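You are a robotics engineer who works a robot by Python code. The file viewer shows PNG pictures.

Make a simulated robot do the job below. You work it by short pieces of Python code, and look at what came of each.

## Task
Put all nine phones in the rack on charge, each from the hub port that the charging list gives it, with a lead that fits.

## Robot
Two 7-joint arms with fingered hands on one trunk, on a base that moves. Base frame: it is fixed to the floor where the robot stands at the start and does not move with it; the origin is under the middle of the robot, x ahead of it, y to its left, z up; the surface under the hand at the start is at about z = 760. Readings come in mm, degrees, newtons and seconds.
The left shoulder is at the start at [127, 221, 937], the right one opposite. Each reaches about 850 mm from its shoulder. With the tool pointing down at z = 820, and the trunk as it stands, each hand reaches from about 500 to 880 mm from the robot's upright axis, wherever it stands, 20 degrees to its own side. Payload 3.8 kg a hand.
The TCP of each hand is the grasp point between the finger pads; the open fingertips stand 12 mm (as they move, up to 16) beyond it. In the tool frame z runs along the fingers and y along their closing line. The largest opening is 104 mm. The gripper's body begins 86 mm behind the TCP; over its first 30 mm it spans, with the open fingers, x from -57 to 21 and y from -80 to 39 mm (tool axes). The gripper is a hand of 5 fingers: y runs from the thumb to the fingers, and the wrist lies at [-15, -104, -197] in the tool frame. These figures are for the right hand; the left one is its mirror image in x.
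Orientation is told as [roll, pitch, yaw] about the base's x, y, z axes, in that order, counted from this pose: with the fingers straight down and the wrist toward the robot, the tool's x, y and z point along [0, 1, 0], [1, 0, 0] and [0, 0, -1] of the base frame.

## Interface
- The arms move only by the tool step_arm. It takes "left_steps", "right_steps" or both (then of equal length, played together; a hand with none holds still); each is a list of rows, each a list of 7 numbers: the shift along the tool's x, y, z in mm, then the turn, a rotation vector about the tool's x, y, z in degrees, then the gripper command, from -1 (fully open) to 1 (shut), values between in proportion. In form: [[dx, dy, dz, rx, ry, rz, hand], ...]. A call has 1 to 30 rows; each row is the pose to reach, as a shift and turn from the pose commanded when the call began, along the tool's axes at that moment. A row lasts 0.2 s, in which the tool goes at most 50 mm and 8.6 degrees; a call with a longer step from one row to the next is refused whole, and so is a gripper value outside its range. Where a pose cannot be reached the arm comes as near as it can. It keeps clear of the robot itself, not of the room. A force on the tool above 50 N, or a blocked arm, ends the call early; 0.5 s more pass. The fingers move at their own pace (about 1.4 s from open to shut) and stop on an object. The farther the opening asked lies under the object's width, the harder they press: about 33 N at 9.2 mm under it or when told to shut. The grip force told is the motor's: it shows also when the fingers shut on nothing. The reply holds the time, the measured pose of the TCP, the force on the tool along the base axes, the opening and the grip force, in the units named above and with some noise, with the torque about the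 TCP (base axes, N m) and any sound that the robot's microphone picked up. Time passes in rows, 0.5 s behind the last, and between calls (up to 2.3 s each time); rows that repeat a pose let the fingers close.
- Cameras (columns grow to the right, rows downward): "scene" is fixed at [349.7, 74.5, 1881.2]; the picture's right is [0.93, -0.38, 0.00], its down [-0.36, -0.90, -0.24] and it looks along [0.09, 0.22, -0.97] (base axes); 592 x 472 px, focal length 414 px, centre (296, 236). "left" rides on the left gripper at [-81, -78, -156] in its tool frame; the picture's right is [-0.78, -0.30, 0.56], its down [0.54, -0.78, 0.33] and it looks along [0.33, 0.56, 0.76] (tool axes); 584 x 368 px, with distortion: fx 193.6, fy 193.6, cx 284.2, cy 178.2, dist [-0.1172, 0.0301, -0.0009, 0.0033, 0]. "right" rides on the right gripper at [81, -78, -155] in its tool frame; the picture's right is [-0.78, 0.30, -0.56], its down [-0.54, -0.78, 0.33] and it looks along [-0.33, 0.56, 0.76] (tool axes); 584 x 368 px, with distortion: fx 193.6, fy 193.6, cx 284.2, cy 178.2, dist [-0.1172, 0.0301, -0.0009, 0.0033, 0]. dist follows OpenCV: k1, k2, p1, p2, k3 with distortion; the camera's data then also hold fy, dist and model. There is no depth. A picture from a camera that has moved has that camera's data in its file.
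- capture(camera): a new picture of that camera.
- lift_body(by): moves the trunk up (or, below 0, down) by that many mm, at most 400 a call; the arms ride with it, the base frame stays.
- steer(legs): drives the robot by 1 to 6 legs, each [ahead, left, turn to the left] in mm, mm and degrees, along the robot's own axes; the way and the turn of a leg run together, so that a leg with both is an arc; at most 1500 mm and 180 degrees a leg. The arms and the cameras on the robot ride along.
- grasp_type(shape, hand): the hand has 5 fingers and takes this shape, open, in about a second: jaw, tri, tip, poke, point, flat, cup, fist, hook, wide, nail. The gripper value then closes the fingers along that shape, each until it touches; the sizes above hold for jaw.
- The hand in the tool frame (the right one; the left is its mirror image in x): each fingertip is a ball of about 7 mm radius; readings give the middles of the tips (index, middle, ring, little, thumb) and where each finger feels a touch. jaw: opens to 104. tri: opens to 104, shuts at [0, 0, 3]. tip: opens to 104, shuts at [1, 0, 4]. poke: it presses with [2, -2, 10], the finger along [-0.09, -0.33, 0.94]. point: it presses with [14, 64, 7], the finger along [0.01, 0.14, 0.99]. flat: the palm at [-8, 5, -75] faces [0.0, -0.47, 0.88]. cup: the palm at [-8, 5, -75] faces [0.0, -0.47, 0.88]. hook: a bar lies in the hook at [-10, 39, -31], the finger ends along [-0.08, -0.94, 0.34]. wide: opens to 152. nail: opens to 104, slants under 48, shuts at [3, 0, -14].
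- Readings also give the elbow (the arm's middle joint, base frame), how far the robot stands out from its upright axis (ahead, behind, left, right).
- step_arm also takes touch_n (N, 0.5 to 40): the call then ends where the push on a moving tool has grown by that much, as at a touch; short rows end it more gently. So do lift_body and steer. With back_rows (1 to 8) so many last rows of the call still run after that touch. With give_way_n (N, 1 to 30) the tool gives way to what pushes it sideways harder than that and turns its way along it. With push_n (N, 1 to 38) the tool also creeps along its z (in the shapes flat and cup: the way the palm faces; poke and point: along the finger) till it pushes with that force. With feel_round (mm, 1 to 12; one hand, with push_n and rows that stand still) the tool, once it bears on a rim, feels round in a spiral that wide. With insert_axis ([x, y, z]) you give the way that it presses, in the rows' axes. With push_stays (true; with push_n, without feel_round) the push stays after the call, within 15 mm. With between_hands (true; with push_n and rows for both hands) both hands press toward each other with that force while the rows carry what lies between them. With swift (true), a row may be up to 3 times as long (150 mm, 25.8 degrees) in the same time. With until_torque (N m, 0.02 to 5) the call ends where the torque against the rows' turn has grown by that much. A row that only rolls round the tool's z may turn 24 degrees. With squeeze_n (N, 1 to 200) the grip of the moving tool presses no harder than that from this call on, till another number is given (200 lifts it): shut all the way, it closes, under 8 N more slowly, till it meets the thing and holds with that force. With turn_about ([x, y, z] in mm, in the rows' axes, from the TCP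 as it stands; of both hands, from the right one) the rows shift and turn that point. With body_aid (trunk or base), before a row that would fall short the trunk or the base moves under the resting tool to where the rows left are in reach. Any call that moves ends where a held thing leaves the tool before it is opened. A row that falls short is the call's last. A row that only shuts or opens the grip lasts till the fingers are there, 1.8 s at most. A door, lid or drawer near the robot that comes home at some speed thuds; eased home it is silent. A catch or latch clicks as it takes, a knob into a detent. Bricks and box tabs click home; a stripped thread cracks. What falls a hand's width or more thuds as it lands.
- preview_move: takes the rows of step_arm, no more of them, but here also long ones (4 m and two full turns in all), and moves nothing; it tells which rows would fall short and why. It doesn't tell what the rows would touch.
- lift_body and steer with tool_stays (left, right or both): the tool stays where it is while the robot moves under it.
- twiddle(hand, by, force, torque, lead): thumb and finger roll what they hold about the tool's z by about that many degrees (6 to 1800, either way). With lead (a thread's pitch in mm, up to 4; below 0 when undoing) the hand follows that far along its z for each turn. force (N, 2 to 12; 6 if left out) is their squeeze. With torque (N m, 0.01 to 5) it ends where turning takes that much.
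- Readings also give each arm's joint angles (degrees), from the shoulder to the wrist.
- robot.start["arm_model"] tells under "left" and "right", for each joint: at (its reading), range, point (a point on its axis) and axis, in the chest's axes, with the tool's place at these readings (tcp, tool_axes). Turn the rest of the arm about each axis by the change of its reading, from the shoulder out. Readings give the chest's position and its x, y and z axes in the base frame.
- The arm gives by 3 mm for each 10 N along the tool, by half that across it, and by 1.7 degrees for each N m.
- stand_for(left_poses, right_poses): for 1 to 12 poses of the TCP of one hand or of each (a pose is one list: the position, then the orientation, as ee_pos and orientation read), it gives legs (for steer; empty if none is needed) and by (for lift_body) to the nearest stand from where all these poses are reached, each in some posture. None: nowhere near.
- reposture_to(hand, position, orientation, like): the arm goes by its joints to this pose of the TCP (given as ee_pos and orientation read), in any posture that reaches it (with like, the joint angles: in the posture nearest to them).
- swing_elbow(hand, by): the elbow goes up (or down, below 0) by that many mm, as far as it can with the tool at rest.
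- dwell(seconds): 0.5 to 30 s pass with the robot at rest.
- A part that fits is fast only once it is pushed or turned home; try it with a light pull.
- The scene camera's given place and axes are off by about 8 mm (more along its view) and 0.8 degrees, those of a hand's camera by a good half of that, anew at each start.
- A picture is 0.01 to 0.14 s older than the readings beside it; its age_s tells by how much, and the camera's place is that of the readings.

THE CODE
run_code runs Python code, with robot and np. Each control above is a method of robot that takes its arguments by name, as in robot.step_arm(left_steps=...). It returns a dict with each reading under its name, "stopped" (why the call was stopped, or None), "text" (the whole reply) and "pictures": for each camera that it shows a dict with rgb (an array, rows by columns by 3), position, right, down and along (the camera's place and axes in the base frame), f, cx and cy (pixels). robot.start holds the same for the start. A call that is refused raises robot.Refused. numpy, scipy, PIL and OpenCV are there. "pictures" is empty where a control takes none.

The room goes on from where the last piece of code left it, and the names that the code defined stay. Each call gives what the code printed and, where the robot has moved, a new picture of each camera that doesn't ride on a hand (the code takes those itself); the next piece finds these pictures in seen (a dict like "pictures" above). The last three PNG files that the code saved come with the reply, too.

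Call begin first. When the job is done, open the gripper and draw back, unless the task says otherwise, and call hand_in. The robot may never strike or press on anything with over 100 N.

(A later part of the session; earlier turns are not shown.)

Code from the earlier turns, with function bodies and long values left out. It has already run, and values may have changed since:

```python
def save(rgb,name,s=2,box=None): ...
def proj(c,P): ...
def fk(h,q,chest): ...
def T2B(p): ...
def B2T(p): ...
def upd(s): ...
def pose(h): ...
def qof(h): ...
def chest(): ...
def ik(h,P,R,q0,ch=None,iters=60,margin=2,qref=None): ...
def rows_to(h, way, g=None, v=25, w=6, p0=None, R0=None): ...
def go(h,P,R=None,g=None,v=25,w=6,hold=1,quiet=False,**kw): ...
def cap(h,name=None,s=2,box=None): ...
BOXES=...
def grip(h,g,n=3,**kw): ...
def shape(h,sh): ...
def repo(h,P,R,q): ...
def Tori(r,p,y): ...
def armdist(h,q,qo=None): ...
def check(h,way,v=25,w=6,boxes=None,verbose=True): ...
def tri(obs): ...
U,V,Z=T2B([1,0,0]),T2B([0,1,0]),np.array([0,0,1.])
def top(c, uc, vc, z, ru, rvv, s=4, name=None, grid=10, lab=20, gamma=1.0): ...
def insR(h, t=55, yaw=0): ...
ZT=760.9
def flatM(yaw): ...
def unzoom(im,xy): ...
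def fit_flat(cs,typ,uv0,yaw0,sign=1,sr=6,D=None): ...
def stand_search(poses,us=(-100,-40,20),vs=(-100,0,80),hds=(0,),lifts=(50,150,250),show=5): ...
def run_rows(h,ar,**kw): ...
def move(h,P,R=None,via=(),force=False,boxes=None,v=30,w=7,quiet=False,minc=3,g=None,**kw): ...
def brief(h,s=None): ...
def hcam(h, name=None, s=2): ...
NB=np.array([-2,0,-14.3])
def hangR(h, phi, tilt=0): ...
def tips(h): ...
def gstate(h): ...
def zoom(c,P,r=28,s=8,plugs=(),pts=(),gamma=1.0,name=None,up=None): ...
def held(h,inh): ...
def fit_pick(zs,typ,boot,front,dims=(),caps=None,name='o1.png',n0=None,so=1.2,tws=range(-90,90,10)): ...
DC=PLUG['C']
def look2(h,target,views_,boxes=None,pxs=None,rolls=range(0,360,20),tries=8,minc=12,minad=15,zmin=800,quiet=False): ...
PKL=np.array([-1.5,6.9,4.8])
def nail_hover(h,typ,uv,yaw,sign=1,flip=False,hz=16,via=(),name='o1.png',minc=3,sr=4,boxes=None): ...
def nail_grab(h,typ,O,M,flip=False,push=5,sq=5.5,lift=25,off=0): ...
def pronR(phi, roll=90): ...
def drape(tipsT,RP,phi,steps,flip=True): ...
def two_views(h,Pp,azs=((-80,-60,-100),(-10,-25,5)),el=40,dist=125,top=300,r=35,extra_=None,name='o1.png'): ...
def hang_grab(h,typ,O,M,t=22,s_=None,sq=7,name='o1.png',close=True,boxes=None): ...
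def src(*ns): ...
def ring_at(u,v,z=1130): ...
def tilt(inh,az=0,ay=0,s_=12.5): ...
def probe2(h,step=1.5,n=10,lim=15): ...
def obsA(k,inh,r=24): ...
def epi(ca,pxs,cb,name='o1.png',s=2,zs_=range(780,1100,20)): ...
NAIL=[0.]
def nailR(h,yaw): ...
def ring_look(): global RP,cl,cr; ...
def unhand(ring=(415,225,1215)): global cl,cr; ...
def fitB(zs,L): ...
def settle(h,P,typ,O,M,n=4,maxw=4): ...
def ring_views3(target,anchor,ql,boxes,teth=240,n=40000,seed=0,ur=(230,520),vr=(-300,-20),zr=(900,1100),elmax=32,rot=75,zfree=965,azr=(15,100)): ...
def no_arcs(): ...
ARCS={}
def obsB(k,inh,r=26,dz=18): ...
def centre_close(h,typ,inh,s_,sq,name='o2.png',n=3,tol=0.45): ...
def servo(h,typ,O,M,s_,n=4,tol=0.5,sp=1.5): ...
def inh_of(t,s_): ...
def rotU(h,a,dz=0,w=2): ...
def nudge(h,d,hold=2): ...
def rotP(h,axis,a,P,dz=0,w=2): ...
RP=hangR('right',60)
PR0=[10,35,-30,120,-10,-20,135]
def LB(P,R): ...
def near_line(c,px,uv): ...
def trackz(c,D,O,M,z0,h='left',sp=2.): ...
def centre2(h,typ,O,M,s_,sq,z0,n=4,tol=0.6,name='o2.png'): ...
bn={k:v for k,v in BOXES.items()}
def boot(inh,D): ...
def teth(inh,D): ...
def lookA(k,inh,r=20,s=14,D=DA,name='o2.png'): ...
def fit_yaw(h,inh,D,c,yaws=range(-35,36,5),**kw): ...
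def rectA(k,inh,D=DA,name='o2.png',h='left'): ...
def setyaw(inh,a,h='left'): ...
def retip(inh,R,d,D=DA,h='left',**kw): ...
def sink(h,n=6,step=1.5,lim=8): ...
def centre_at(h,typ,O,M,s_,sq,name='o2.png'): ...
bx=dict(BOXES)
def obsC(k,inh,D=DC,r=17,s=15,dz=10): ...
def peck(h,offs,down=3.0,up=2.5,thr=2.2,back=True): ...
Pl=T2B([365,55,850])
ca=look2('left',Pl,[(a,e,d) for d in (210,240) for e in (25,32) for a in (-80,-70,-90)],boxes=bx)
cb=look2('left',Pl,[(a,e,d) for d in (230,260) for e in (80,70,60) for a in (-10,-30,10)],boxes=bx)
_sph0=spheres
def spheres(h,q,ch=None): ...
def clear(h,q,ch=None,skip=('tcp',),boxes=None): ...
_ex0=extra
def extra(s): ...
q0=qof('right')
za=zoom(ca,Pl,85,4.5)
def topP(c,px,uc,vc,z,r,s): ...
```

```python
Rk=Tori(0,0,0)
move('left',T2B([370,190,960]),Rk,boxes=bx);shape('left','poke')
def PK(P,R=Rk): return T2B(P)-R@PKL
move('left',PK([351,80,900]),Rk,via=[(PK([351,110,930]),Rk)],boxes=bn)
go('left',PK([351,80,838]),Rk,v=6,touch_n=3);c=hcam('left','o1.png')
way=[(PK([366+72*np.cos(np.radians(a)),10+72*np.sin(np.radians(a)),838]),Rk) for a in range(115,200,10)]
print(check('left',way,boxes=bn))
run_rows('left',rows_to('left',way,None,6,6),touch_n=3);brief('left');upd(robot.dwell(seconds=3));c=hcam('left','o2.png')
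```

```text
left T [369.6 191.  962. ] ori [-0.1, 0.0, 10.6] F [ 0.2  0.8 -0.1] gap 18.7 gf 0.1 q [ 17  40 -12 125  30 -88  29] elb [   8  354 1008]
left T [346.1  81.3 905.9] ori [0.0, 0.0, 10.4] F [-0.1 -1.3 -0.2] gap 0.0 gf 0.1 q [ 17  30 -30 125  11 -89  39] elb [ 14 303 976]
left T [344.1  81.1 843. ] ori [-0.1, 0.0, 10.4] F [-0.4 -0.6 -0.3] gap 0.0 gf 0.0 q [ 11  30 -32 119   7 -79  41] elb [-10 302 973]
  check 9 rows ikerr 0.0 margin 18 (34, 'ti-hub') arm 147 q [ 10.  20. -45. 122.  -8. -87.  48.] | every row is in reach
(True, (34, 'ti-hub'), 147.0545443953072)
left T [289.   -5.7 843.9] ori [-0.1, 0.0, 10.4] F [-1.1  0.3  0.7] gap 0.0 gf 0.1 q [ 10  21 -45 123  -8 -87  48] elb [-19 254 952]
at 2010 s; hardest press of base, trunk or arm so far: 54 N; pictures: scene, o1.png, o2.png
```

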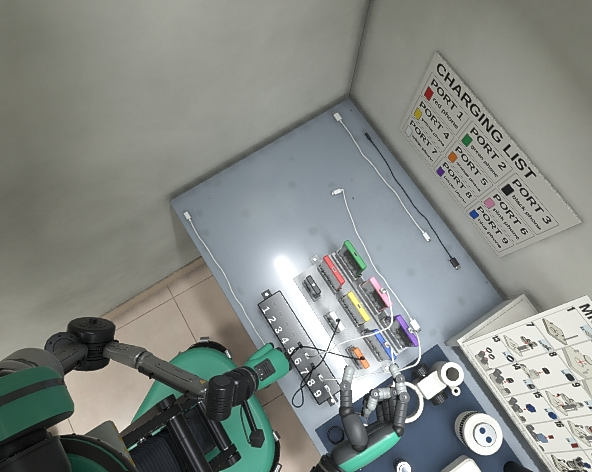

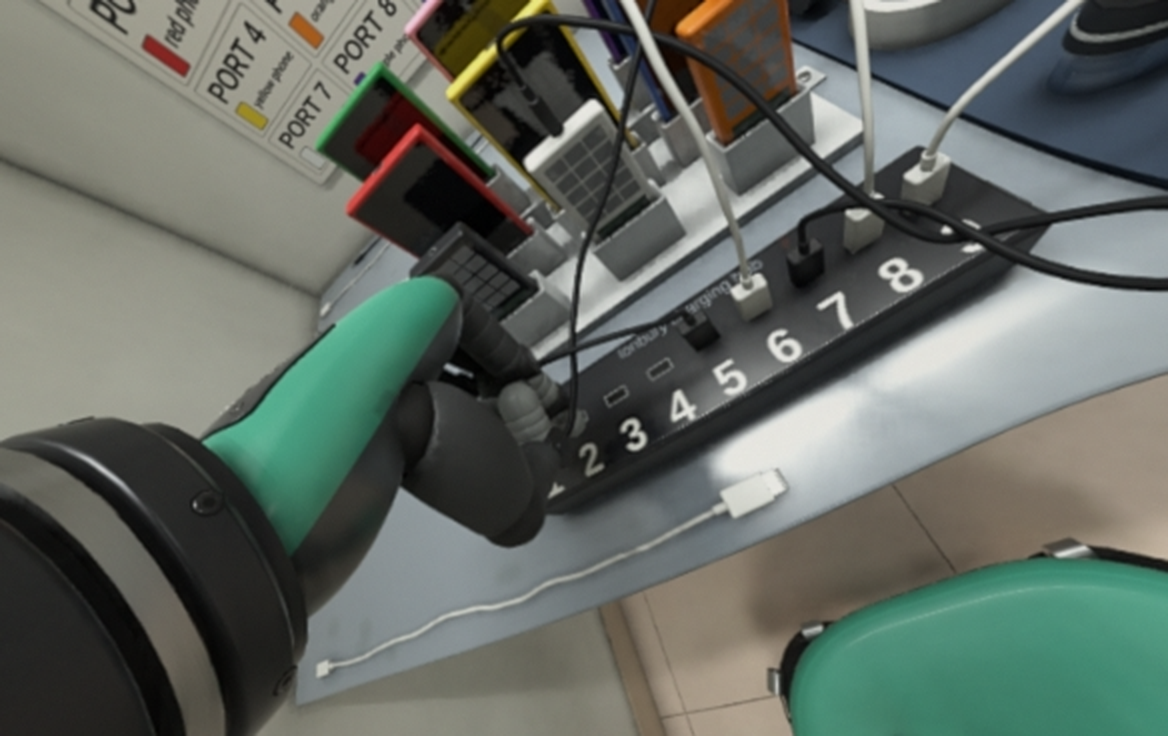

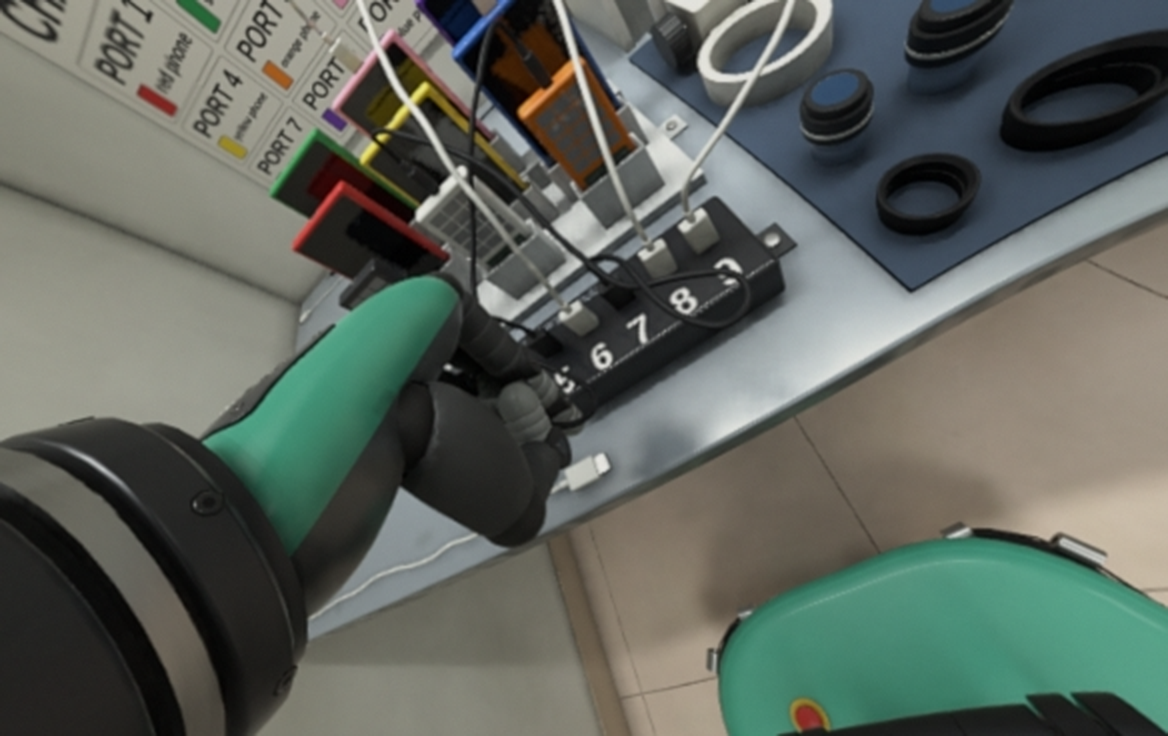

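```python
go('left',PK([303,-32,834]),Rk,v=5,touch_n=3);upd(robot.dwell(seconds=4));c=hcam('left','o1.png')
go('left',PK([300,-12,845]),Rk,v=5,touch_n=3,quiet=True)
go('left',PK([310,5,900]),Rk,v=6,touch_n=3,quiet=True)
go('left',PK([340,150,950]),Rk,v=14,quiet=True);upd(robot.dwell(seconds=3));c=hcam('left','o2.png');cs=cap('scene');save(cs['rgb'],'o3.png',5,(220,260,420,440))
```

```text
left T [295.6 -30.7 840. ] ori [-0.1, 0.0, 10.4] F [-0.6  0.3  0.1] gap 0.0 gf 0.0 q [ 12  17 -47 119 -10 -87  48] elb [ -7 234 946]
at 2025 s; hardest press of base, trunk or arm so far: 54 N; pictures: scene, o1.png, o2.png, o3.png
```

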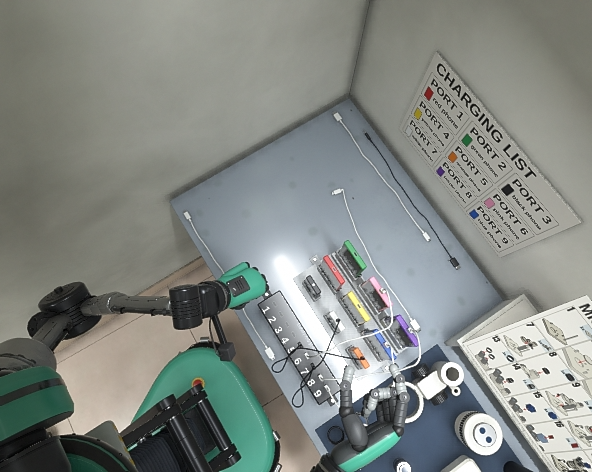

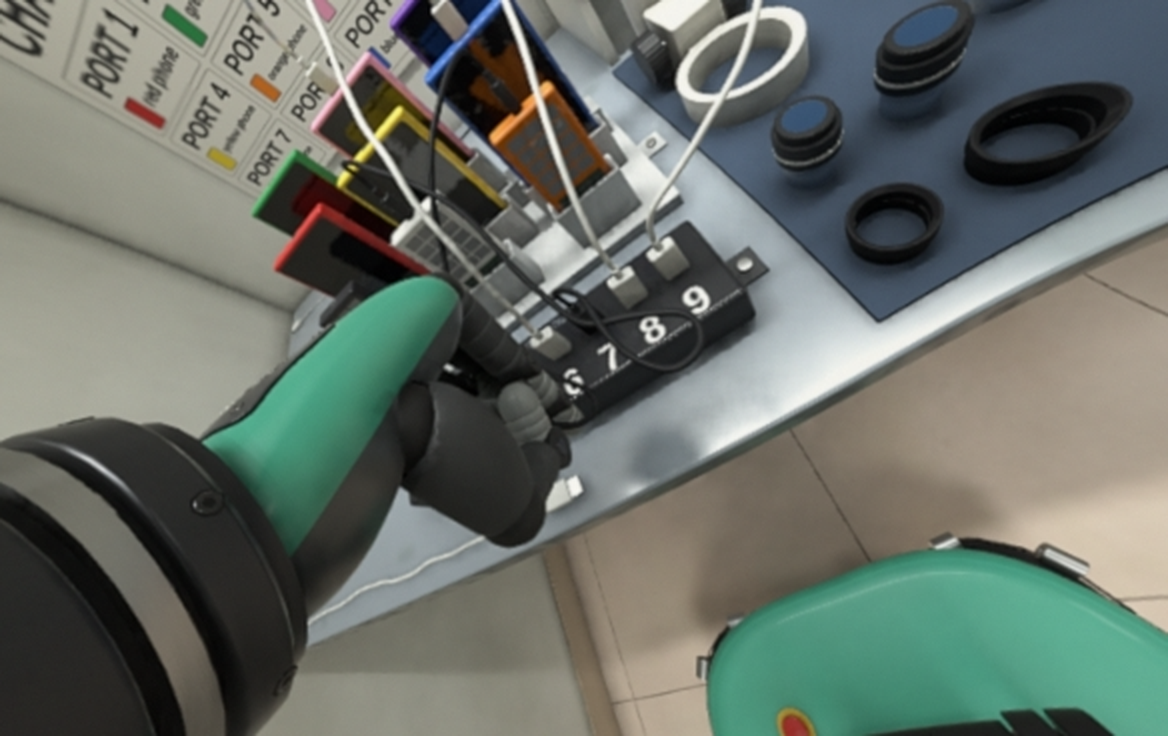

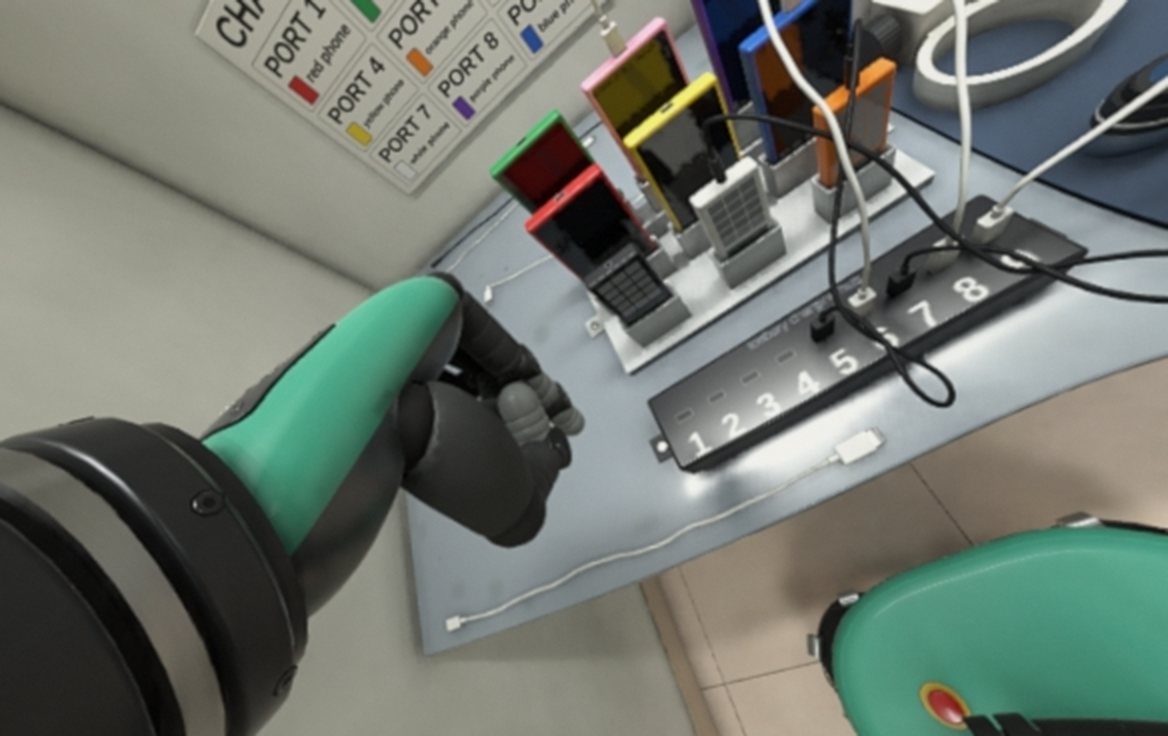

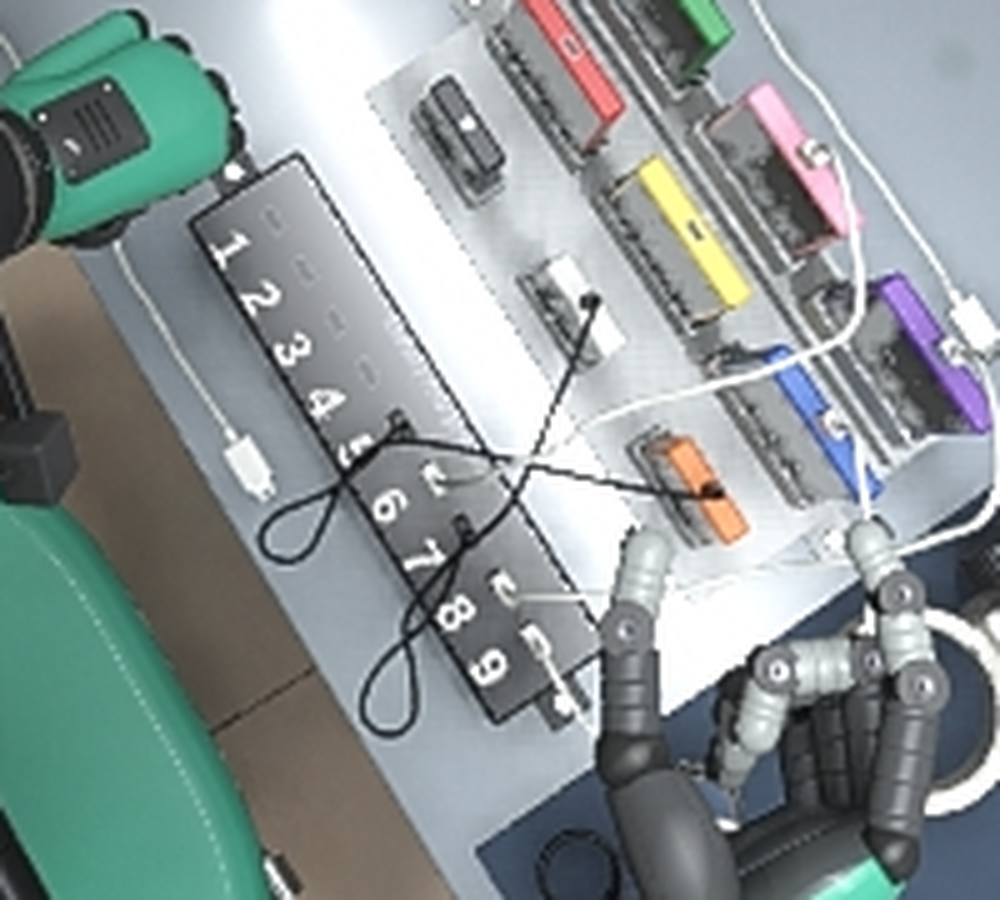

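```python
ARCS['loop5']=([275,-25,825],[400,25,875]);bx=dict(BOXES);bx.update(ARCS)
shape('left','tip');grip('left',0.45,1)
c=look2('left',T2B([290,465,ZT]),[(a,e,d) for d in (260,300) for e in (55,45,65) for a in (75,90,60)],boxes=bx,minc=20)
if c is not None: top(c,300,450,ZT+3,60,80,s=6,name='o1.png')
for nl in (10,16):
    NAIL[0]=nl;R=nailR('left',95+180);P=T2B([287,473,ZT+8])-R@NB
    stand_search([('left',P,R),('left',P+Z*60,R)],us=(-125,-98),vs=(-55,),lifts=(50,150,250),show=6)
```

```text
left T [357.4 438.4 874. ] ori [22.3, -4.9, 1.9] F [-0.2 -0.1  0.4] gap 27.1 gf 0.1 q [-15  51  15 108  33 -51  -4] elb [ -99  401 1048]
   view (75, 55, 260, (370, 280))
  stand (-125, -55, 0, 150) 24 [([-33, 56, 33, 109, 47, -45, 7], (24, 'thumb-table')), ([-32, 54, 42, 114, 52, -56, 3], (29, 'h2-lwall'))]
  stand (-125, -55, 0, 250) 24 [([-19, 55, 5, 90, 40, -32, 9], (24, 'thumb-table')), ([-28, 59, 17, 99, 44, -39, 10], (29, 'h2-lwall'))]
  stand (-98, -55, 0, 150) 24 [([-38, 51, 38, 113, 48, -45, 4], (24, 'thumb-table')), ([-35, 49, 46, 118, 52, -57, 0], (29, 'h2-lwall'))]
  stand (-98, -55, 0, 250) 24 [([-28, 55, 11, 94, 39, -31, 10], (24, 'thumb-table')), ([-35, 56, 24, 103, 44, -39, 8], (29, 'h2-lwall'))]
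  stand (-125, -55, 0, 50) 20 [([-23, 46, 56, 123, 57, -69, -4], (24, 'thumb-table')), ([-5, 44, 57, 124, 56, -87, -8], (29, 'h2-lwall'))]
  stand (-98, -55, 0, 50) 17 [([-16, 36, 58, 127, 55, -77, -12], (24, 'thumb-table')), ([-9, 40, 62, 127, 58, -88, -10], (29, 'h2-lwall'))]
  stand (-125, -55, 0, 150) 23 [([-34, 57, 31, 111, 38, -46, 12], (23, 'thumb-table')), ([-34, 56, 41, 117, 44, -55, 8], (34, 'h2-lwall'))]
  stand (-125, -55, 0, 250) 23 [([-19, 55, 4, 93, 27, -35, 16], (23, 'thumb-table')), ([-27, 60, 14, 102, 33, -41, 17], (34, 'h2-lwall'))]
  stand (-98, -55, 0, 150) 23 [([-39, 52, 36, 115, 38, -46, 10], (23, 'thumb-table')), ([24, 119, -57, 121, 22, -21, 77], (34, 'h2-lwall'))]
  stand (-98, -55, 0, 250) 23 [([-27, 54, 10, 97, 26, -34, 17], (23, 'thumb-table')), ([-35, 56, 22, 106, 33, -41, 15], (34, 'h2-lwall'))]
  stand (-125, -55, 0, 50) 17 [([57, 125, -67, 126, 53, -24, 42], (23, 'thumb-table')), ([-7, 44, 56, 127, 51, -86, -9], (34, 'h2-lwall'))]
  stand (-98, -55, 0, 50) 13 [([63, 129, -74, 130, 53, -23, 39], (23, 'thumb-table')), ([-11, 40, 61, 131, 53, -87, -11], (34, 'h2-lwall'))]
at 2030 s; hardest press of base, trunk or arm so far: 54 N; pictures: scene, o1.png
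```

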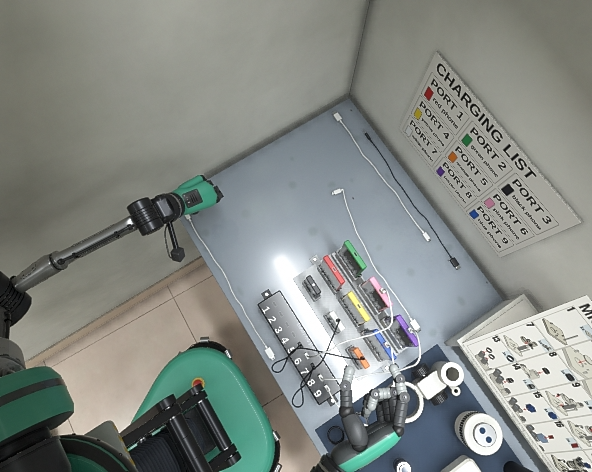

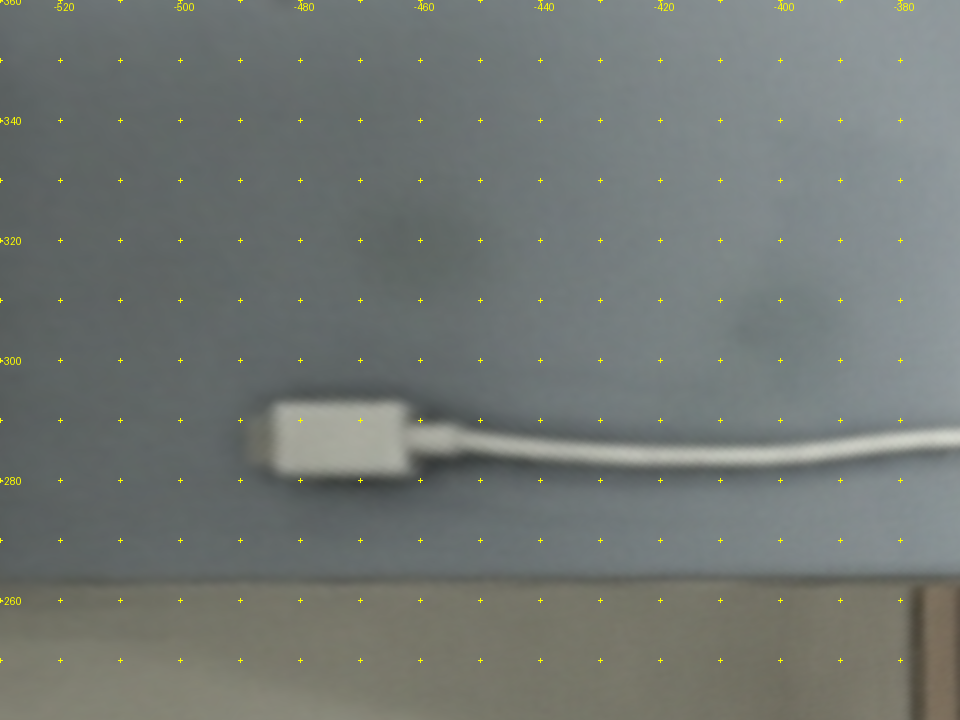

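```python
NAIL[0]=10
O,M=fit_flat([c],'C',(287,473),90)
move('left',T2B([330,420,860]),Tori(10,0,0),boxes=bx)
O,M=nail_hover('left','C',B2T(O-M[:,0]*DC['L']/2)[:2],90,flip=True,boxes=bx)
brief('left')
```

```text
fit C centre [286.8 472.1] yaw 89.5 score 4.59
left T [332.  421.1 860.1] ori [10.2, 0.0, 10.5] F [ 0.  -0.4 -0.2] gap 27.1 gf 0.1 q [-15  49  17 109  40 -60   2] elb [-101  395 1039]
left T [272.3 484.  773.5] ori [10.1, -3.0, 9.9] F [ 0.8 -0.  -1.3] gap 23.1 gf 0.2 q [-27  43  23  97  49 -40 -17] elb [-152  376 1036]
  fit C centre [285.5 469.4] yaw 86.6 score 3.91
left T [272.3 484.  773.5] ori [10.1, -3.0, 9.9] F [ 0.8 -0.  -1.3] gap 23.1 gf 0.2 q [-27  43  23  97  49 -40 -17] elb [-152  376 1036]
at 2037 s; hardest press of base, trunk or arm so far: 54 N; pictures: scene, o1.png
```

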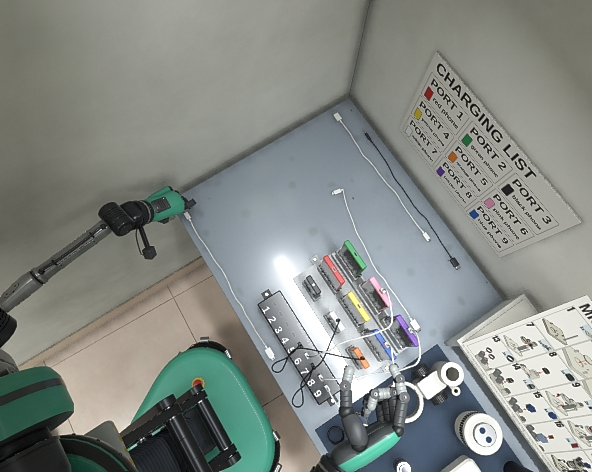

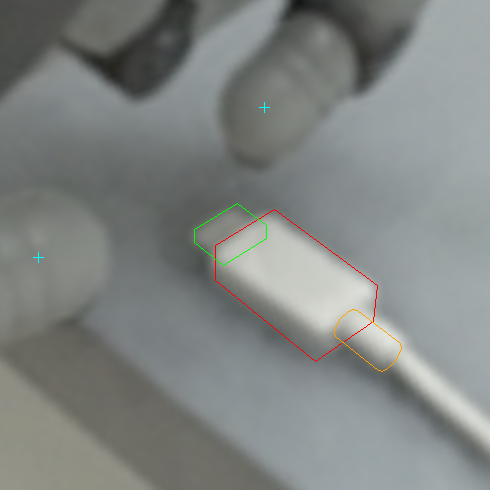

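```python
M=flatM(89.5);O=T2B([286.0,469.6,ZT+3.5])+M[:,0]*DC['L']/2
ok=nail_grab('left','C',O,M,flip=True)
c=hcam('left');p,R=pose('left');zoom(c,p+R@NB,35,7,name='o1.png')
way=[LB([330,465,820],Tori(8,0,-5)),LB([450,450,860],Tori(5,-5,-20)),LB([600,420,930],Tori(0,-15,-35)),LB([560,330,1090],insR('left',40,50)),LB([490,250,1290],pronR(10))]
print(ok,check('left',way,boxes=bx))
```

```text
left t 2043.1 gap 6.9 gf 5.5 tips [[-4.1, 8.3, -14.4], [-2.5, -13.2, -15.1]] left_touch: [[-3.6, 4.1, -7.9], -, -, -, [-2.1, -8.2, -9.7]]
   left t 2044.6 gap 6.3 gf 3.0 tips [[-3.5, 8.9, -12.7], [-3.2, -12.9, -14.4]] left_touch: [[0.0, 4.4, -7.9], -, -, -, [-0.6, -7.7, -9.1]]
  check 35 rows ikerr 956.3 margin 0 (-13, 'wrist-lwall') arm 258 q [ 50.  74. -27. 111.  79. -23. -83.] | left hand would fall short: row 8, 9 (row 8: the arm is stretched; short by 42.0 mm and 5.0 degrees; another posture of the arm reaches the last pose; with body_aid the robot looks for a place from which the rows are in reach)
True (False, (-13, 'wrist-lwall'), 257.72807917962757)
at 2045 s; hardest press of base, trunk or arm so far: 54 N; pictures: scene, o1.png
```

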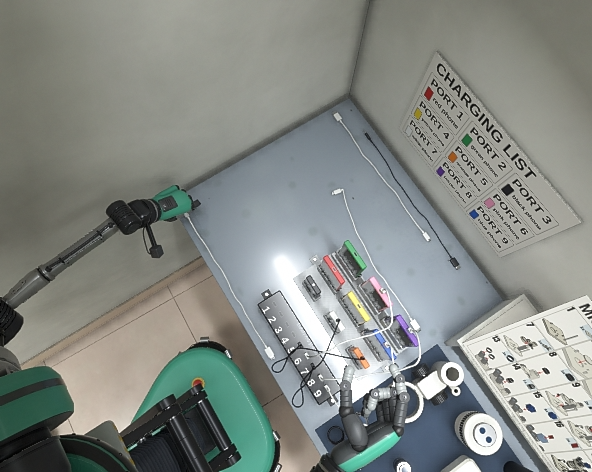

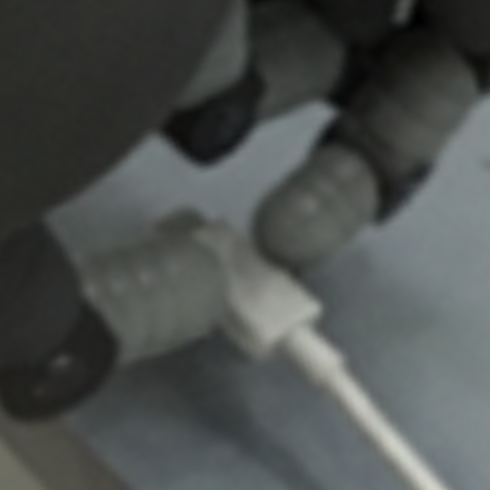

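```python
way=[LB([330,465,820],Tori(10,0,0)),LB([440,450,890],Tori(12,-8,0)),LB([520,435,1000],Tori(12,-22,0)),LB([550,410,1110],Tori(0,-40,-5)),LB([530,330,1200],insR('left',50,40)),LB([490,250,1290],pronR(10))]
r=check('left',way,boxes=bx)
if r[0] and r[1][0]>10:
    move('left',*way[2],via=way[:2],v=14,w=5,boxes=bx);gstate('left');cs=cap('scene');save(cs['rgb'],'o1.png',3,(160,90,480,440))
    move('left',*way[5],via=way[3:5],v=14,w=6,boxes=bx);gstate('left')
```

```text
check 40 rows ikerr 0.0 margin 33 (34, 'h2-lwall') arm 258 q [ 40.  63. -10. 111.  75. -34. -88.] | every row is in reach
left T [526.2 442.3 986.8] ori [11.6, -22.1, 10.5] F [-0.8 -0.1 -0.1] gap 6.7 gf 2.6 q [ 27  44   0  84  35 -50  -5] elb [  39  371 1043]
   left t 2050.0 gap 6.7 gf 2.6 tips [[-4.5, 9.4, -14.1], [-3.2, -12.9, -14.4]] left_touch: [[0.5, 4.0, -7.8], -, -, -, [-1.5, -8.2, -9.8]]
left T [ 504.4  252.  1292.1] ori [89.7, 0.2, -69.4] F [0.  0.1 0. ] gap 6.7 gf 2.9 q [ 40  63 -10 112  74 -34 -88] elb [  36  428 1132]
   left t 2057.5 gap 6.7 gf 2.9 tips [[-4.5, 9.4, -14.1], [-3.2, -12.9, -14.4]] left_touch: [[0.1, 4.3, -8.8], -, -, -, [-2.7, -6.4, -9.7]]
at 2058 s; hardest press of base, trunk or arm so far: 54 N; pictures: scene, o1.png
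```

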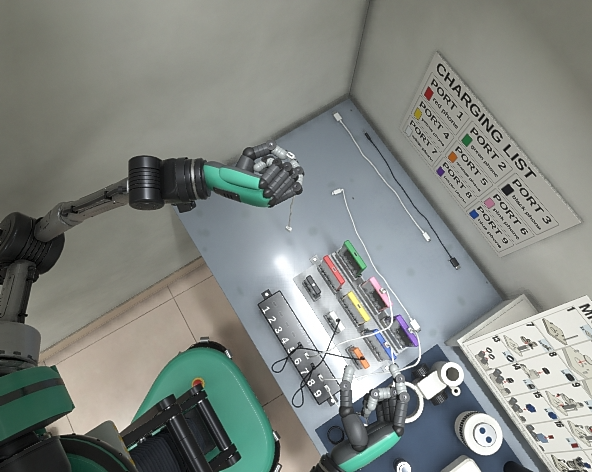

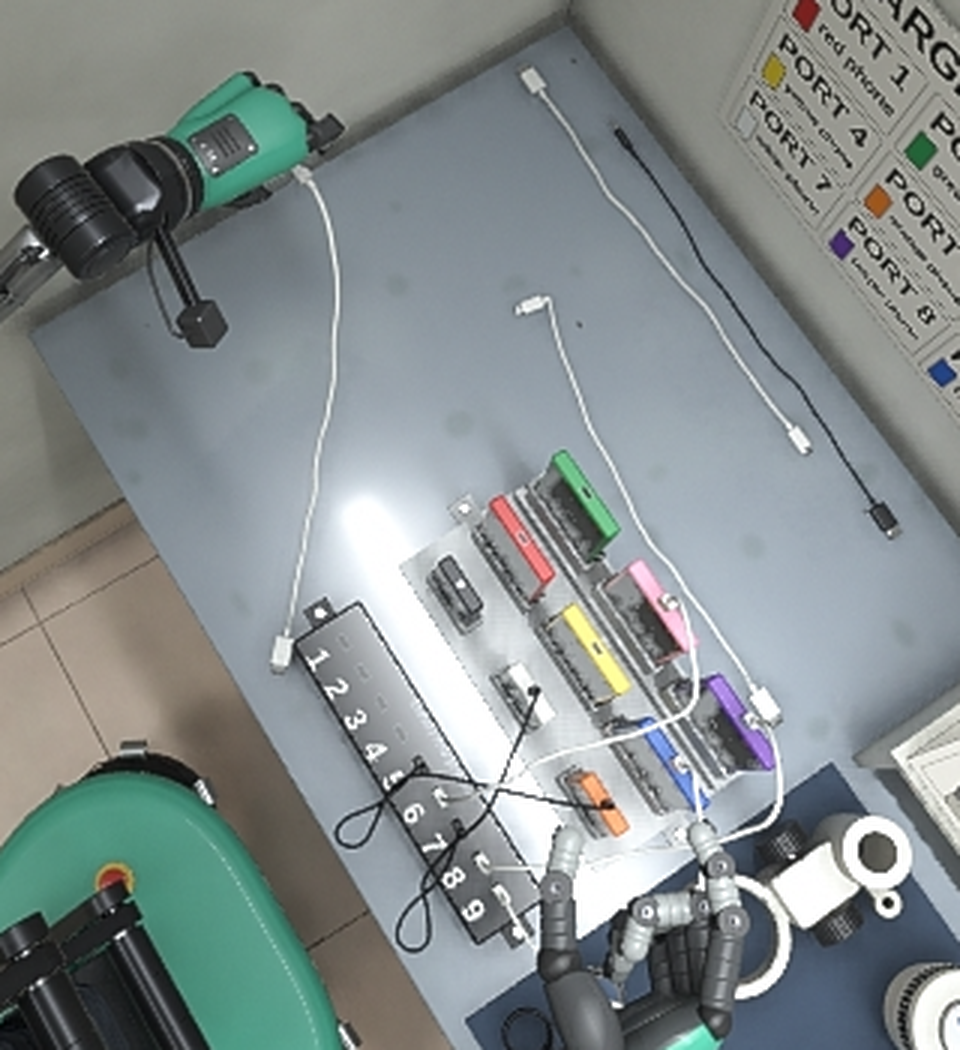

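```python
ring_look()
```

```text
right T [ 444.4  172.9 1130.2] ori [89.8, -0.1, -19.7] F [ 0.4  0.  -0.7] gap 68.4 gf 0.0 q [ 43  -3 -60  93 -35 -51 150] elb [ 133 -231 1013]
at 2065 s; hardest press of base, trunk or arm so far: 54 N; pictures: scene, o1.png
```

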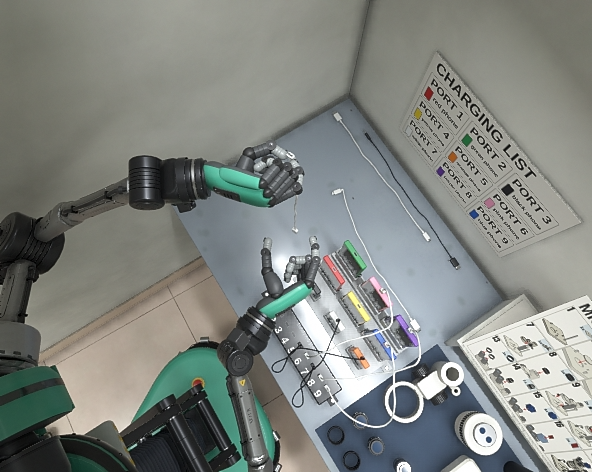

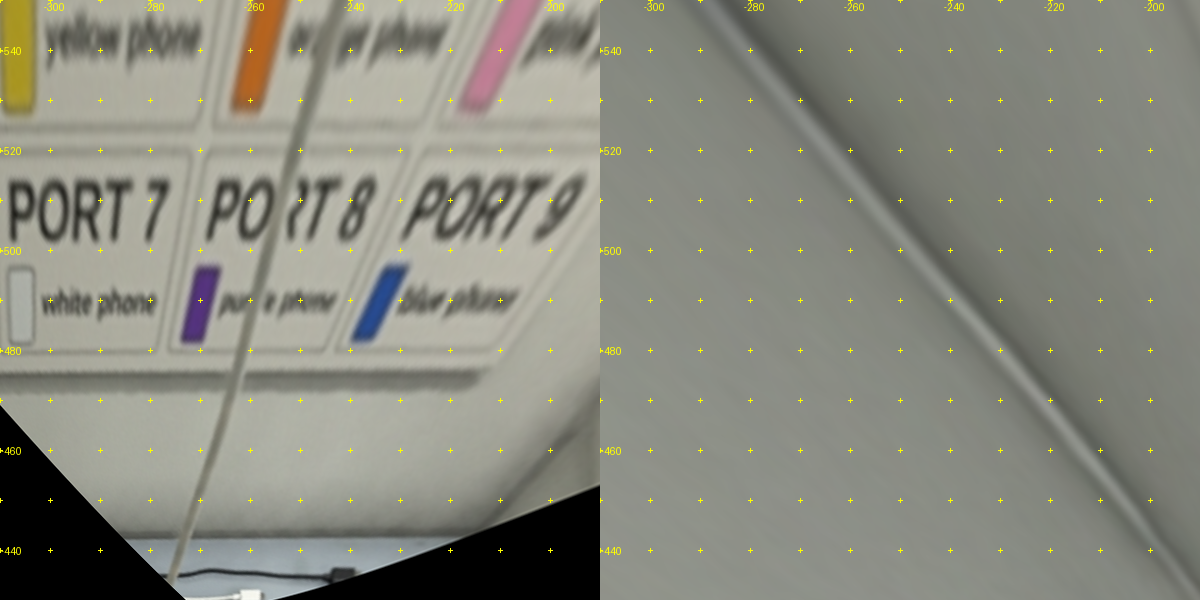

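```python
ring_at(508,254)
ok=drape([460,180,1140],RP,-30,[(60,125,60),(115,50,15),(110,-40,-30),(42,-100,-75)]);print(ok);gstate('left')
cl=hcam('left','o2.png')
```

```text
right T [ 516.7  269.6 1131.3] ori [89.9, 0.0, -19.5] F [0.1 0.6 0.1] gap 68.4 gf 0.1 q [ 65 -22 -69  50 -36 -42 173] elb [ 169 -138 1110]
   right t 2071.6 gap 0.1 gf 3.0 tips [[0.3, 4.8, 4.3], [-1.6, -4.7, 4.3]] None
left T [ 503.8  225.9 1266.3] ori [89.6, -30.2, -109.3] F [ 0.  -0.4 -0.9] gap 6.7 gf 2.9 q [  43   39    1   82  129  -64 -126] elb [  99  356 1067]
right T [ 459.9  179.2 1140.5] ori [89.9, 0.1, -19.6] F [0.3 0.3 0.1] gap 0.1 gf 2.6 q [ 58   1 -71  89 -27 -56 162] elb [ 179 -249 1061]
  hands apart 141 max 158
left T [ 532.5  274.6 1190.4] ori [90.1, -75.0, -109.1] F [-0.6 -0.1 -0.6] gap 6.7 gf 3.1 q [  32   26   11   76  139  -53 -110] elb [  79  304 1008]
right T [ 459.7  179.3 1141.2] ori [90.0, 0.0, -19.6] F [-0.1  0.4  0.6] gap 0.1 gf 2.8 q [ 58   1 -71  89 -28 -56 162] elb [ 176 -249 1062]
  hands apart 130 max 136
left T [ 527.8  270.2 1099.3] ori [-89.8, -60.1, 70.5] F [ 0.2  0.3 -0.7] gap 6.7 gf 3.1 q [ 17  12  15  87 141 -29 -87] elb [ 24 241 958]
right T [ 459.6  179.4 1141.3] ori [90.0, 0.0, -19.6] F [0.8 0.5 1.3] gap 0.1 gf 2.3 q [ 58   1 -71  89 -28 -56 162] elb [ 176 -249 1062]
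  hands apart 121 max 123
left T [ 494.2  208.9 1039.6] ori [-89.9, -15.1, 70.7] F [0.3 0.1 0.7] gap 6.7 gf 3.1 q [  2  11   1 108 140  10 -52] elb [-50 231 940]
right T [ 459.9  179.2 1141.2] ori [89.9, 0.0, -19.6] F [-0.1 -0.3 -0.2] gap 0.1 gf 2.7 q [ 58   1 -71  89 -28 -56 162] elb [ 176 -249 1062]
  hands apart 111 max 114
True
   left t 2080.5 gap 6.7 gf 3.1 tips [[-4.5, 9.4, -14.1], [-3.2, -12.9, -14.4]] left_touch: [[-0.5, 4.4, -8.8], -, -, -, [-0.9, -7.9, -10.2]]
at 2081 s; hardest press of base, trunk or arm so far: 54 N; pictures: scene, o1.png, o2.png
```

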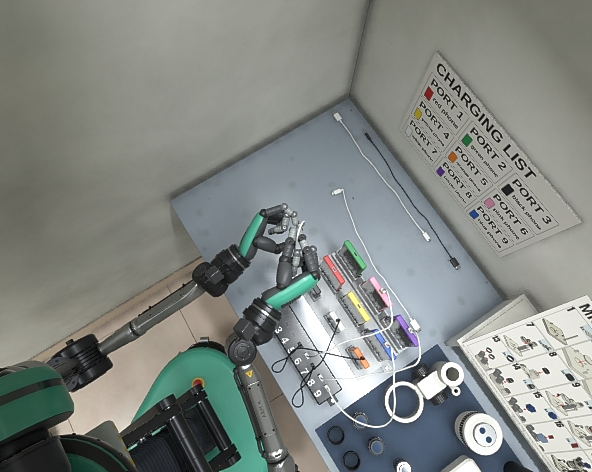

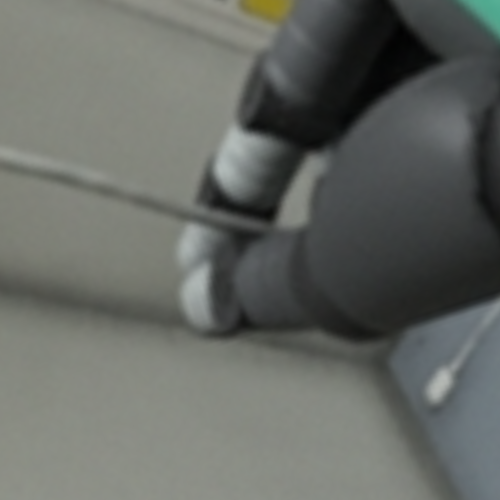

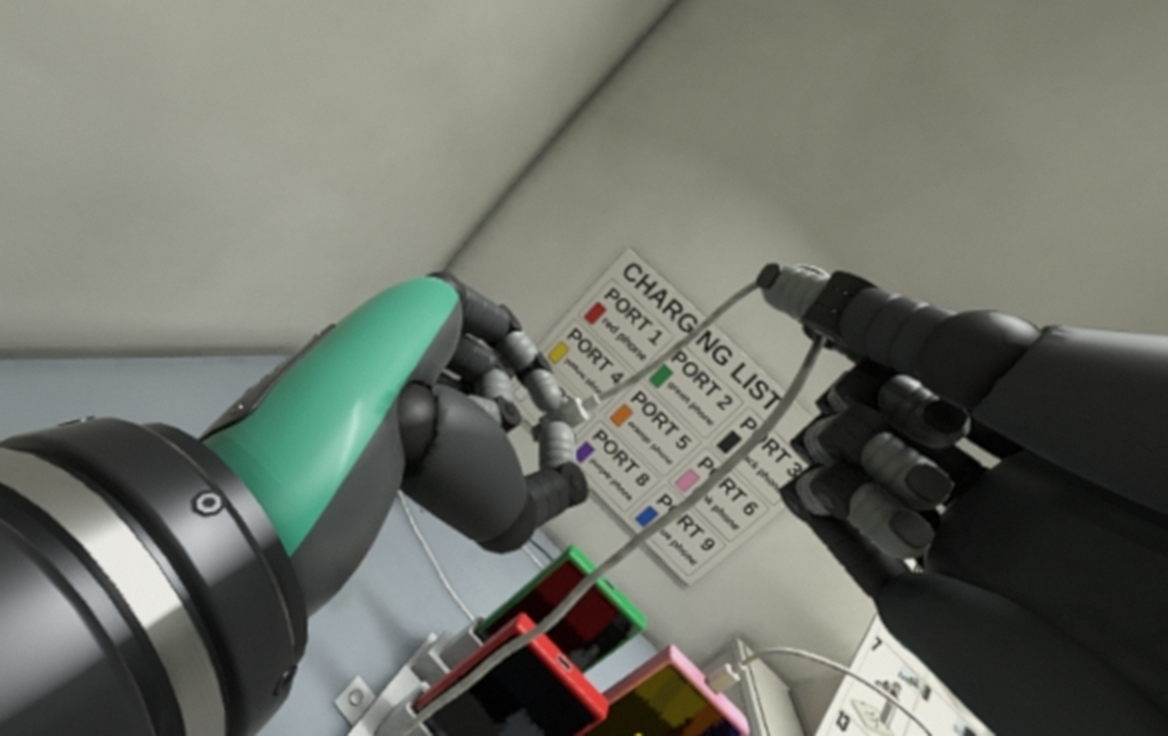

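```python
unhand();upd(robot.dwell(seconds=3))
Pp=T2B([395,205,927]);zs=two_views('left',Pp)
```

```text
right T [ 430.4  169.7 1215.2] ori [89.9, 0.0, -19.6] F [-0.2  0.6 -0.8] gap 0.1 gf 3.2 q [ 61   1 -66 100 -19 -64 153] elb [ 189 -251 1077]
left T [369.5 321.7 991.1] ori [-24.8, 0.0, -9.3] F [-0.5 -0.4 -0.1] gap 30.1 gf 0.1 q [ 16  51  10  94  84 -84 -11] elb [  -2  402 1056]
right T [ 415.9  225.9 1217.2] ori [90.0, -0.1, -19.6] F [ 0.2 -0.6 -0.6] gap 0.1 gf 2.7 q [ 72  -6 -76  91 -16 -69 164] elb [ 205 -214 1129]
   view (-80, 40, 125, (480, 120))
   view (-10, 40, 125, (390, 160))
at 2105 s; hardest press of base, trunk or arm so far: 54 N; pictures: scene, o2.png, o1.png
```

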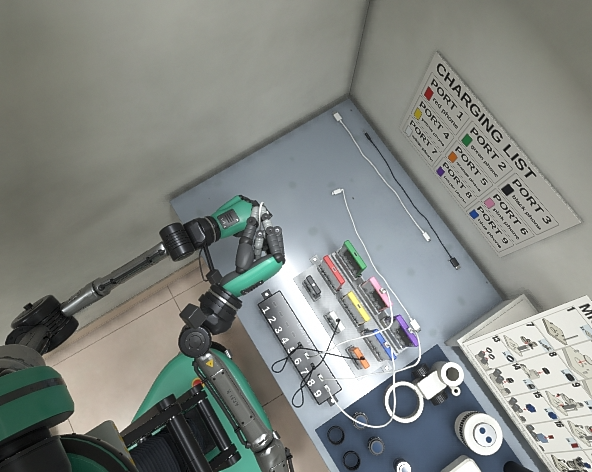

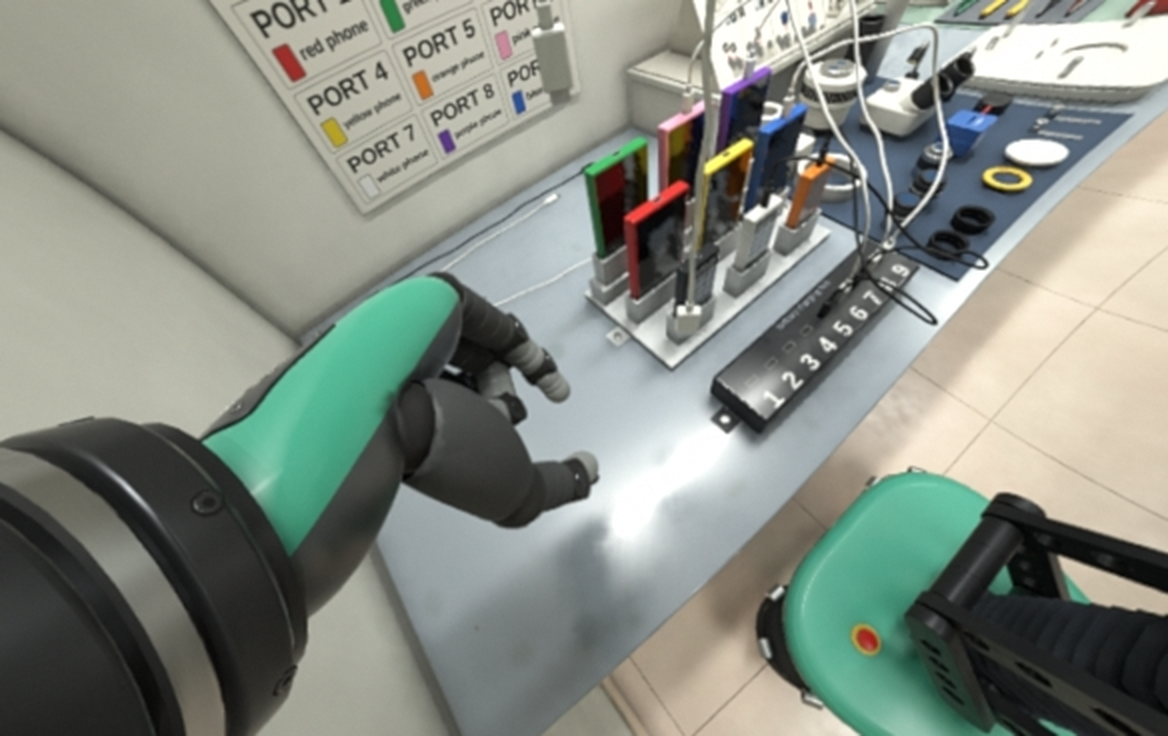

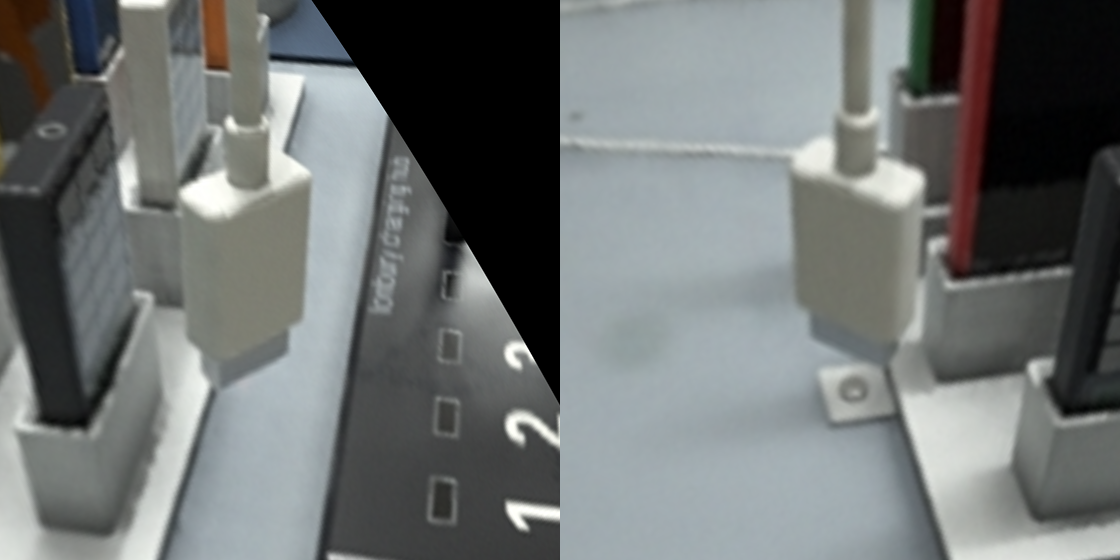

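```python
O,M=fit_pick(zs,'A',[(246,124),(297,118)],[(244,328),(297,310)],name='o3.png')
z0=O[2];inhA=hang_grab('left','A',O,M,t=18,s_=15,close=False)
if inhA is not None:
    upd(robot.dwell(seconds=2));O,M=held('left',inhA)
    inhA=centre2('left','A',O,M,14.5,11,z0)
```

```text
length 31.8 model 31.7
  q [4.53, 4.53, 4.5, 4.5]
  track inl 0.59 offs [0.3 0.8] moved 0.0 [-0.   0.1 -0. ] {}
  plug O [400.5 202.7 917. ] axis [ 0.036 -0.016 -0.999] normal yaw -36.0
  track inl 0.86 offs [0.] moved 2.0 [1.4 0.1 0.4] {}
  inh [ 4.4  0.7 16.9] ball along axis 14.3 across -0.0
  off axis/across/normal [ 1.4 -0.1  1.7]
  off axis/across/normal [ 0.5  0.4 -0.7]
   left t 2117.1 gap 3.1 gf 11.0 tips [[-2.6, 7.7, 4.0], [-1.6, -10.0, 3.0]] left_touch: [[-3.4, 2.9, 4.4], -, -, -, [-2.5, -4.0, 3.0]]
  along 15.0 across 0.4
at 2117 s; hardest press of base, trunk or arm so far: 54 N; pictures: scene, o3.png, o1.png, o2.png
```

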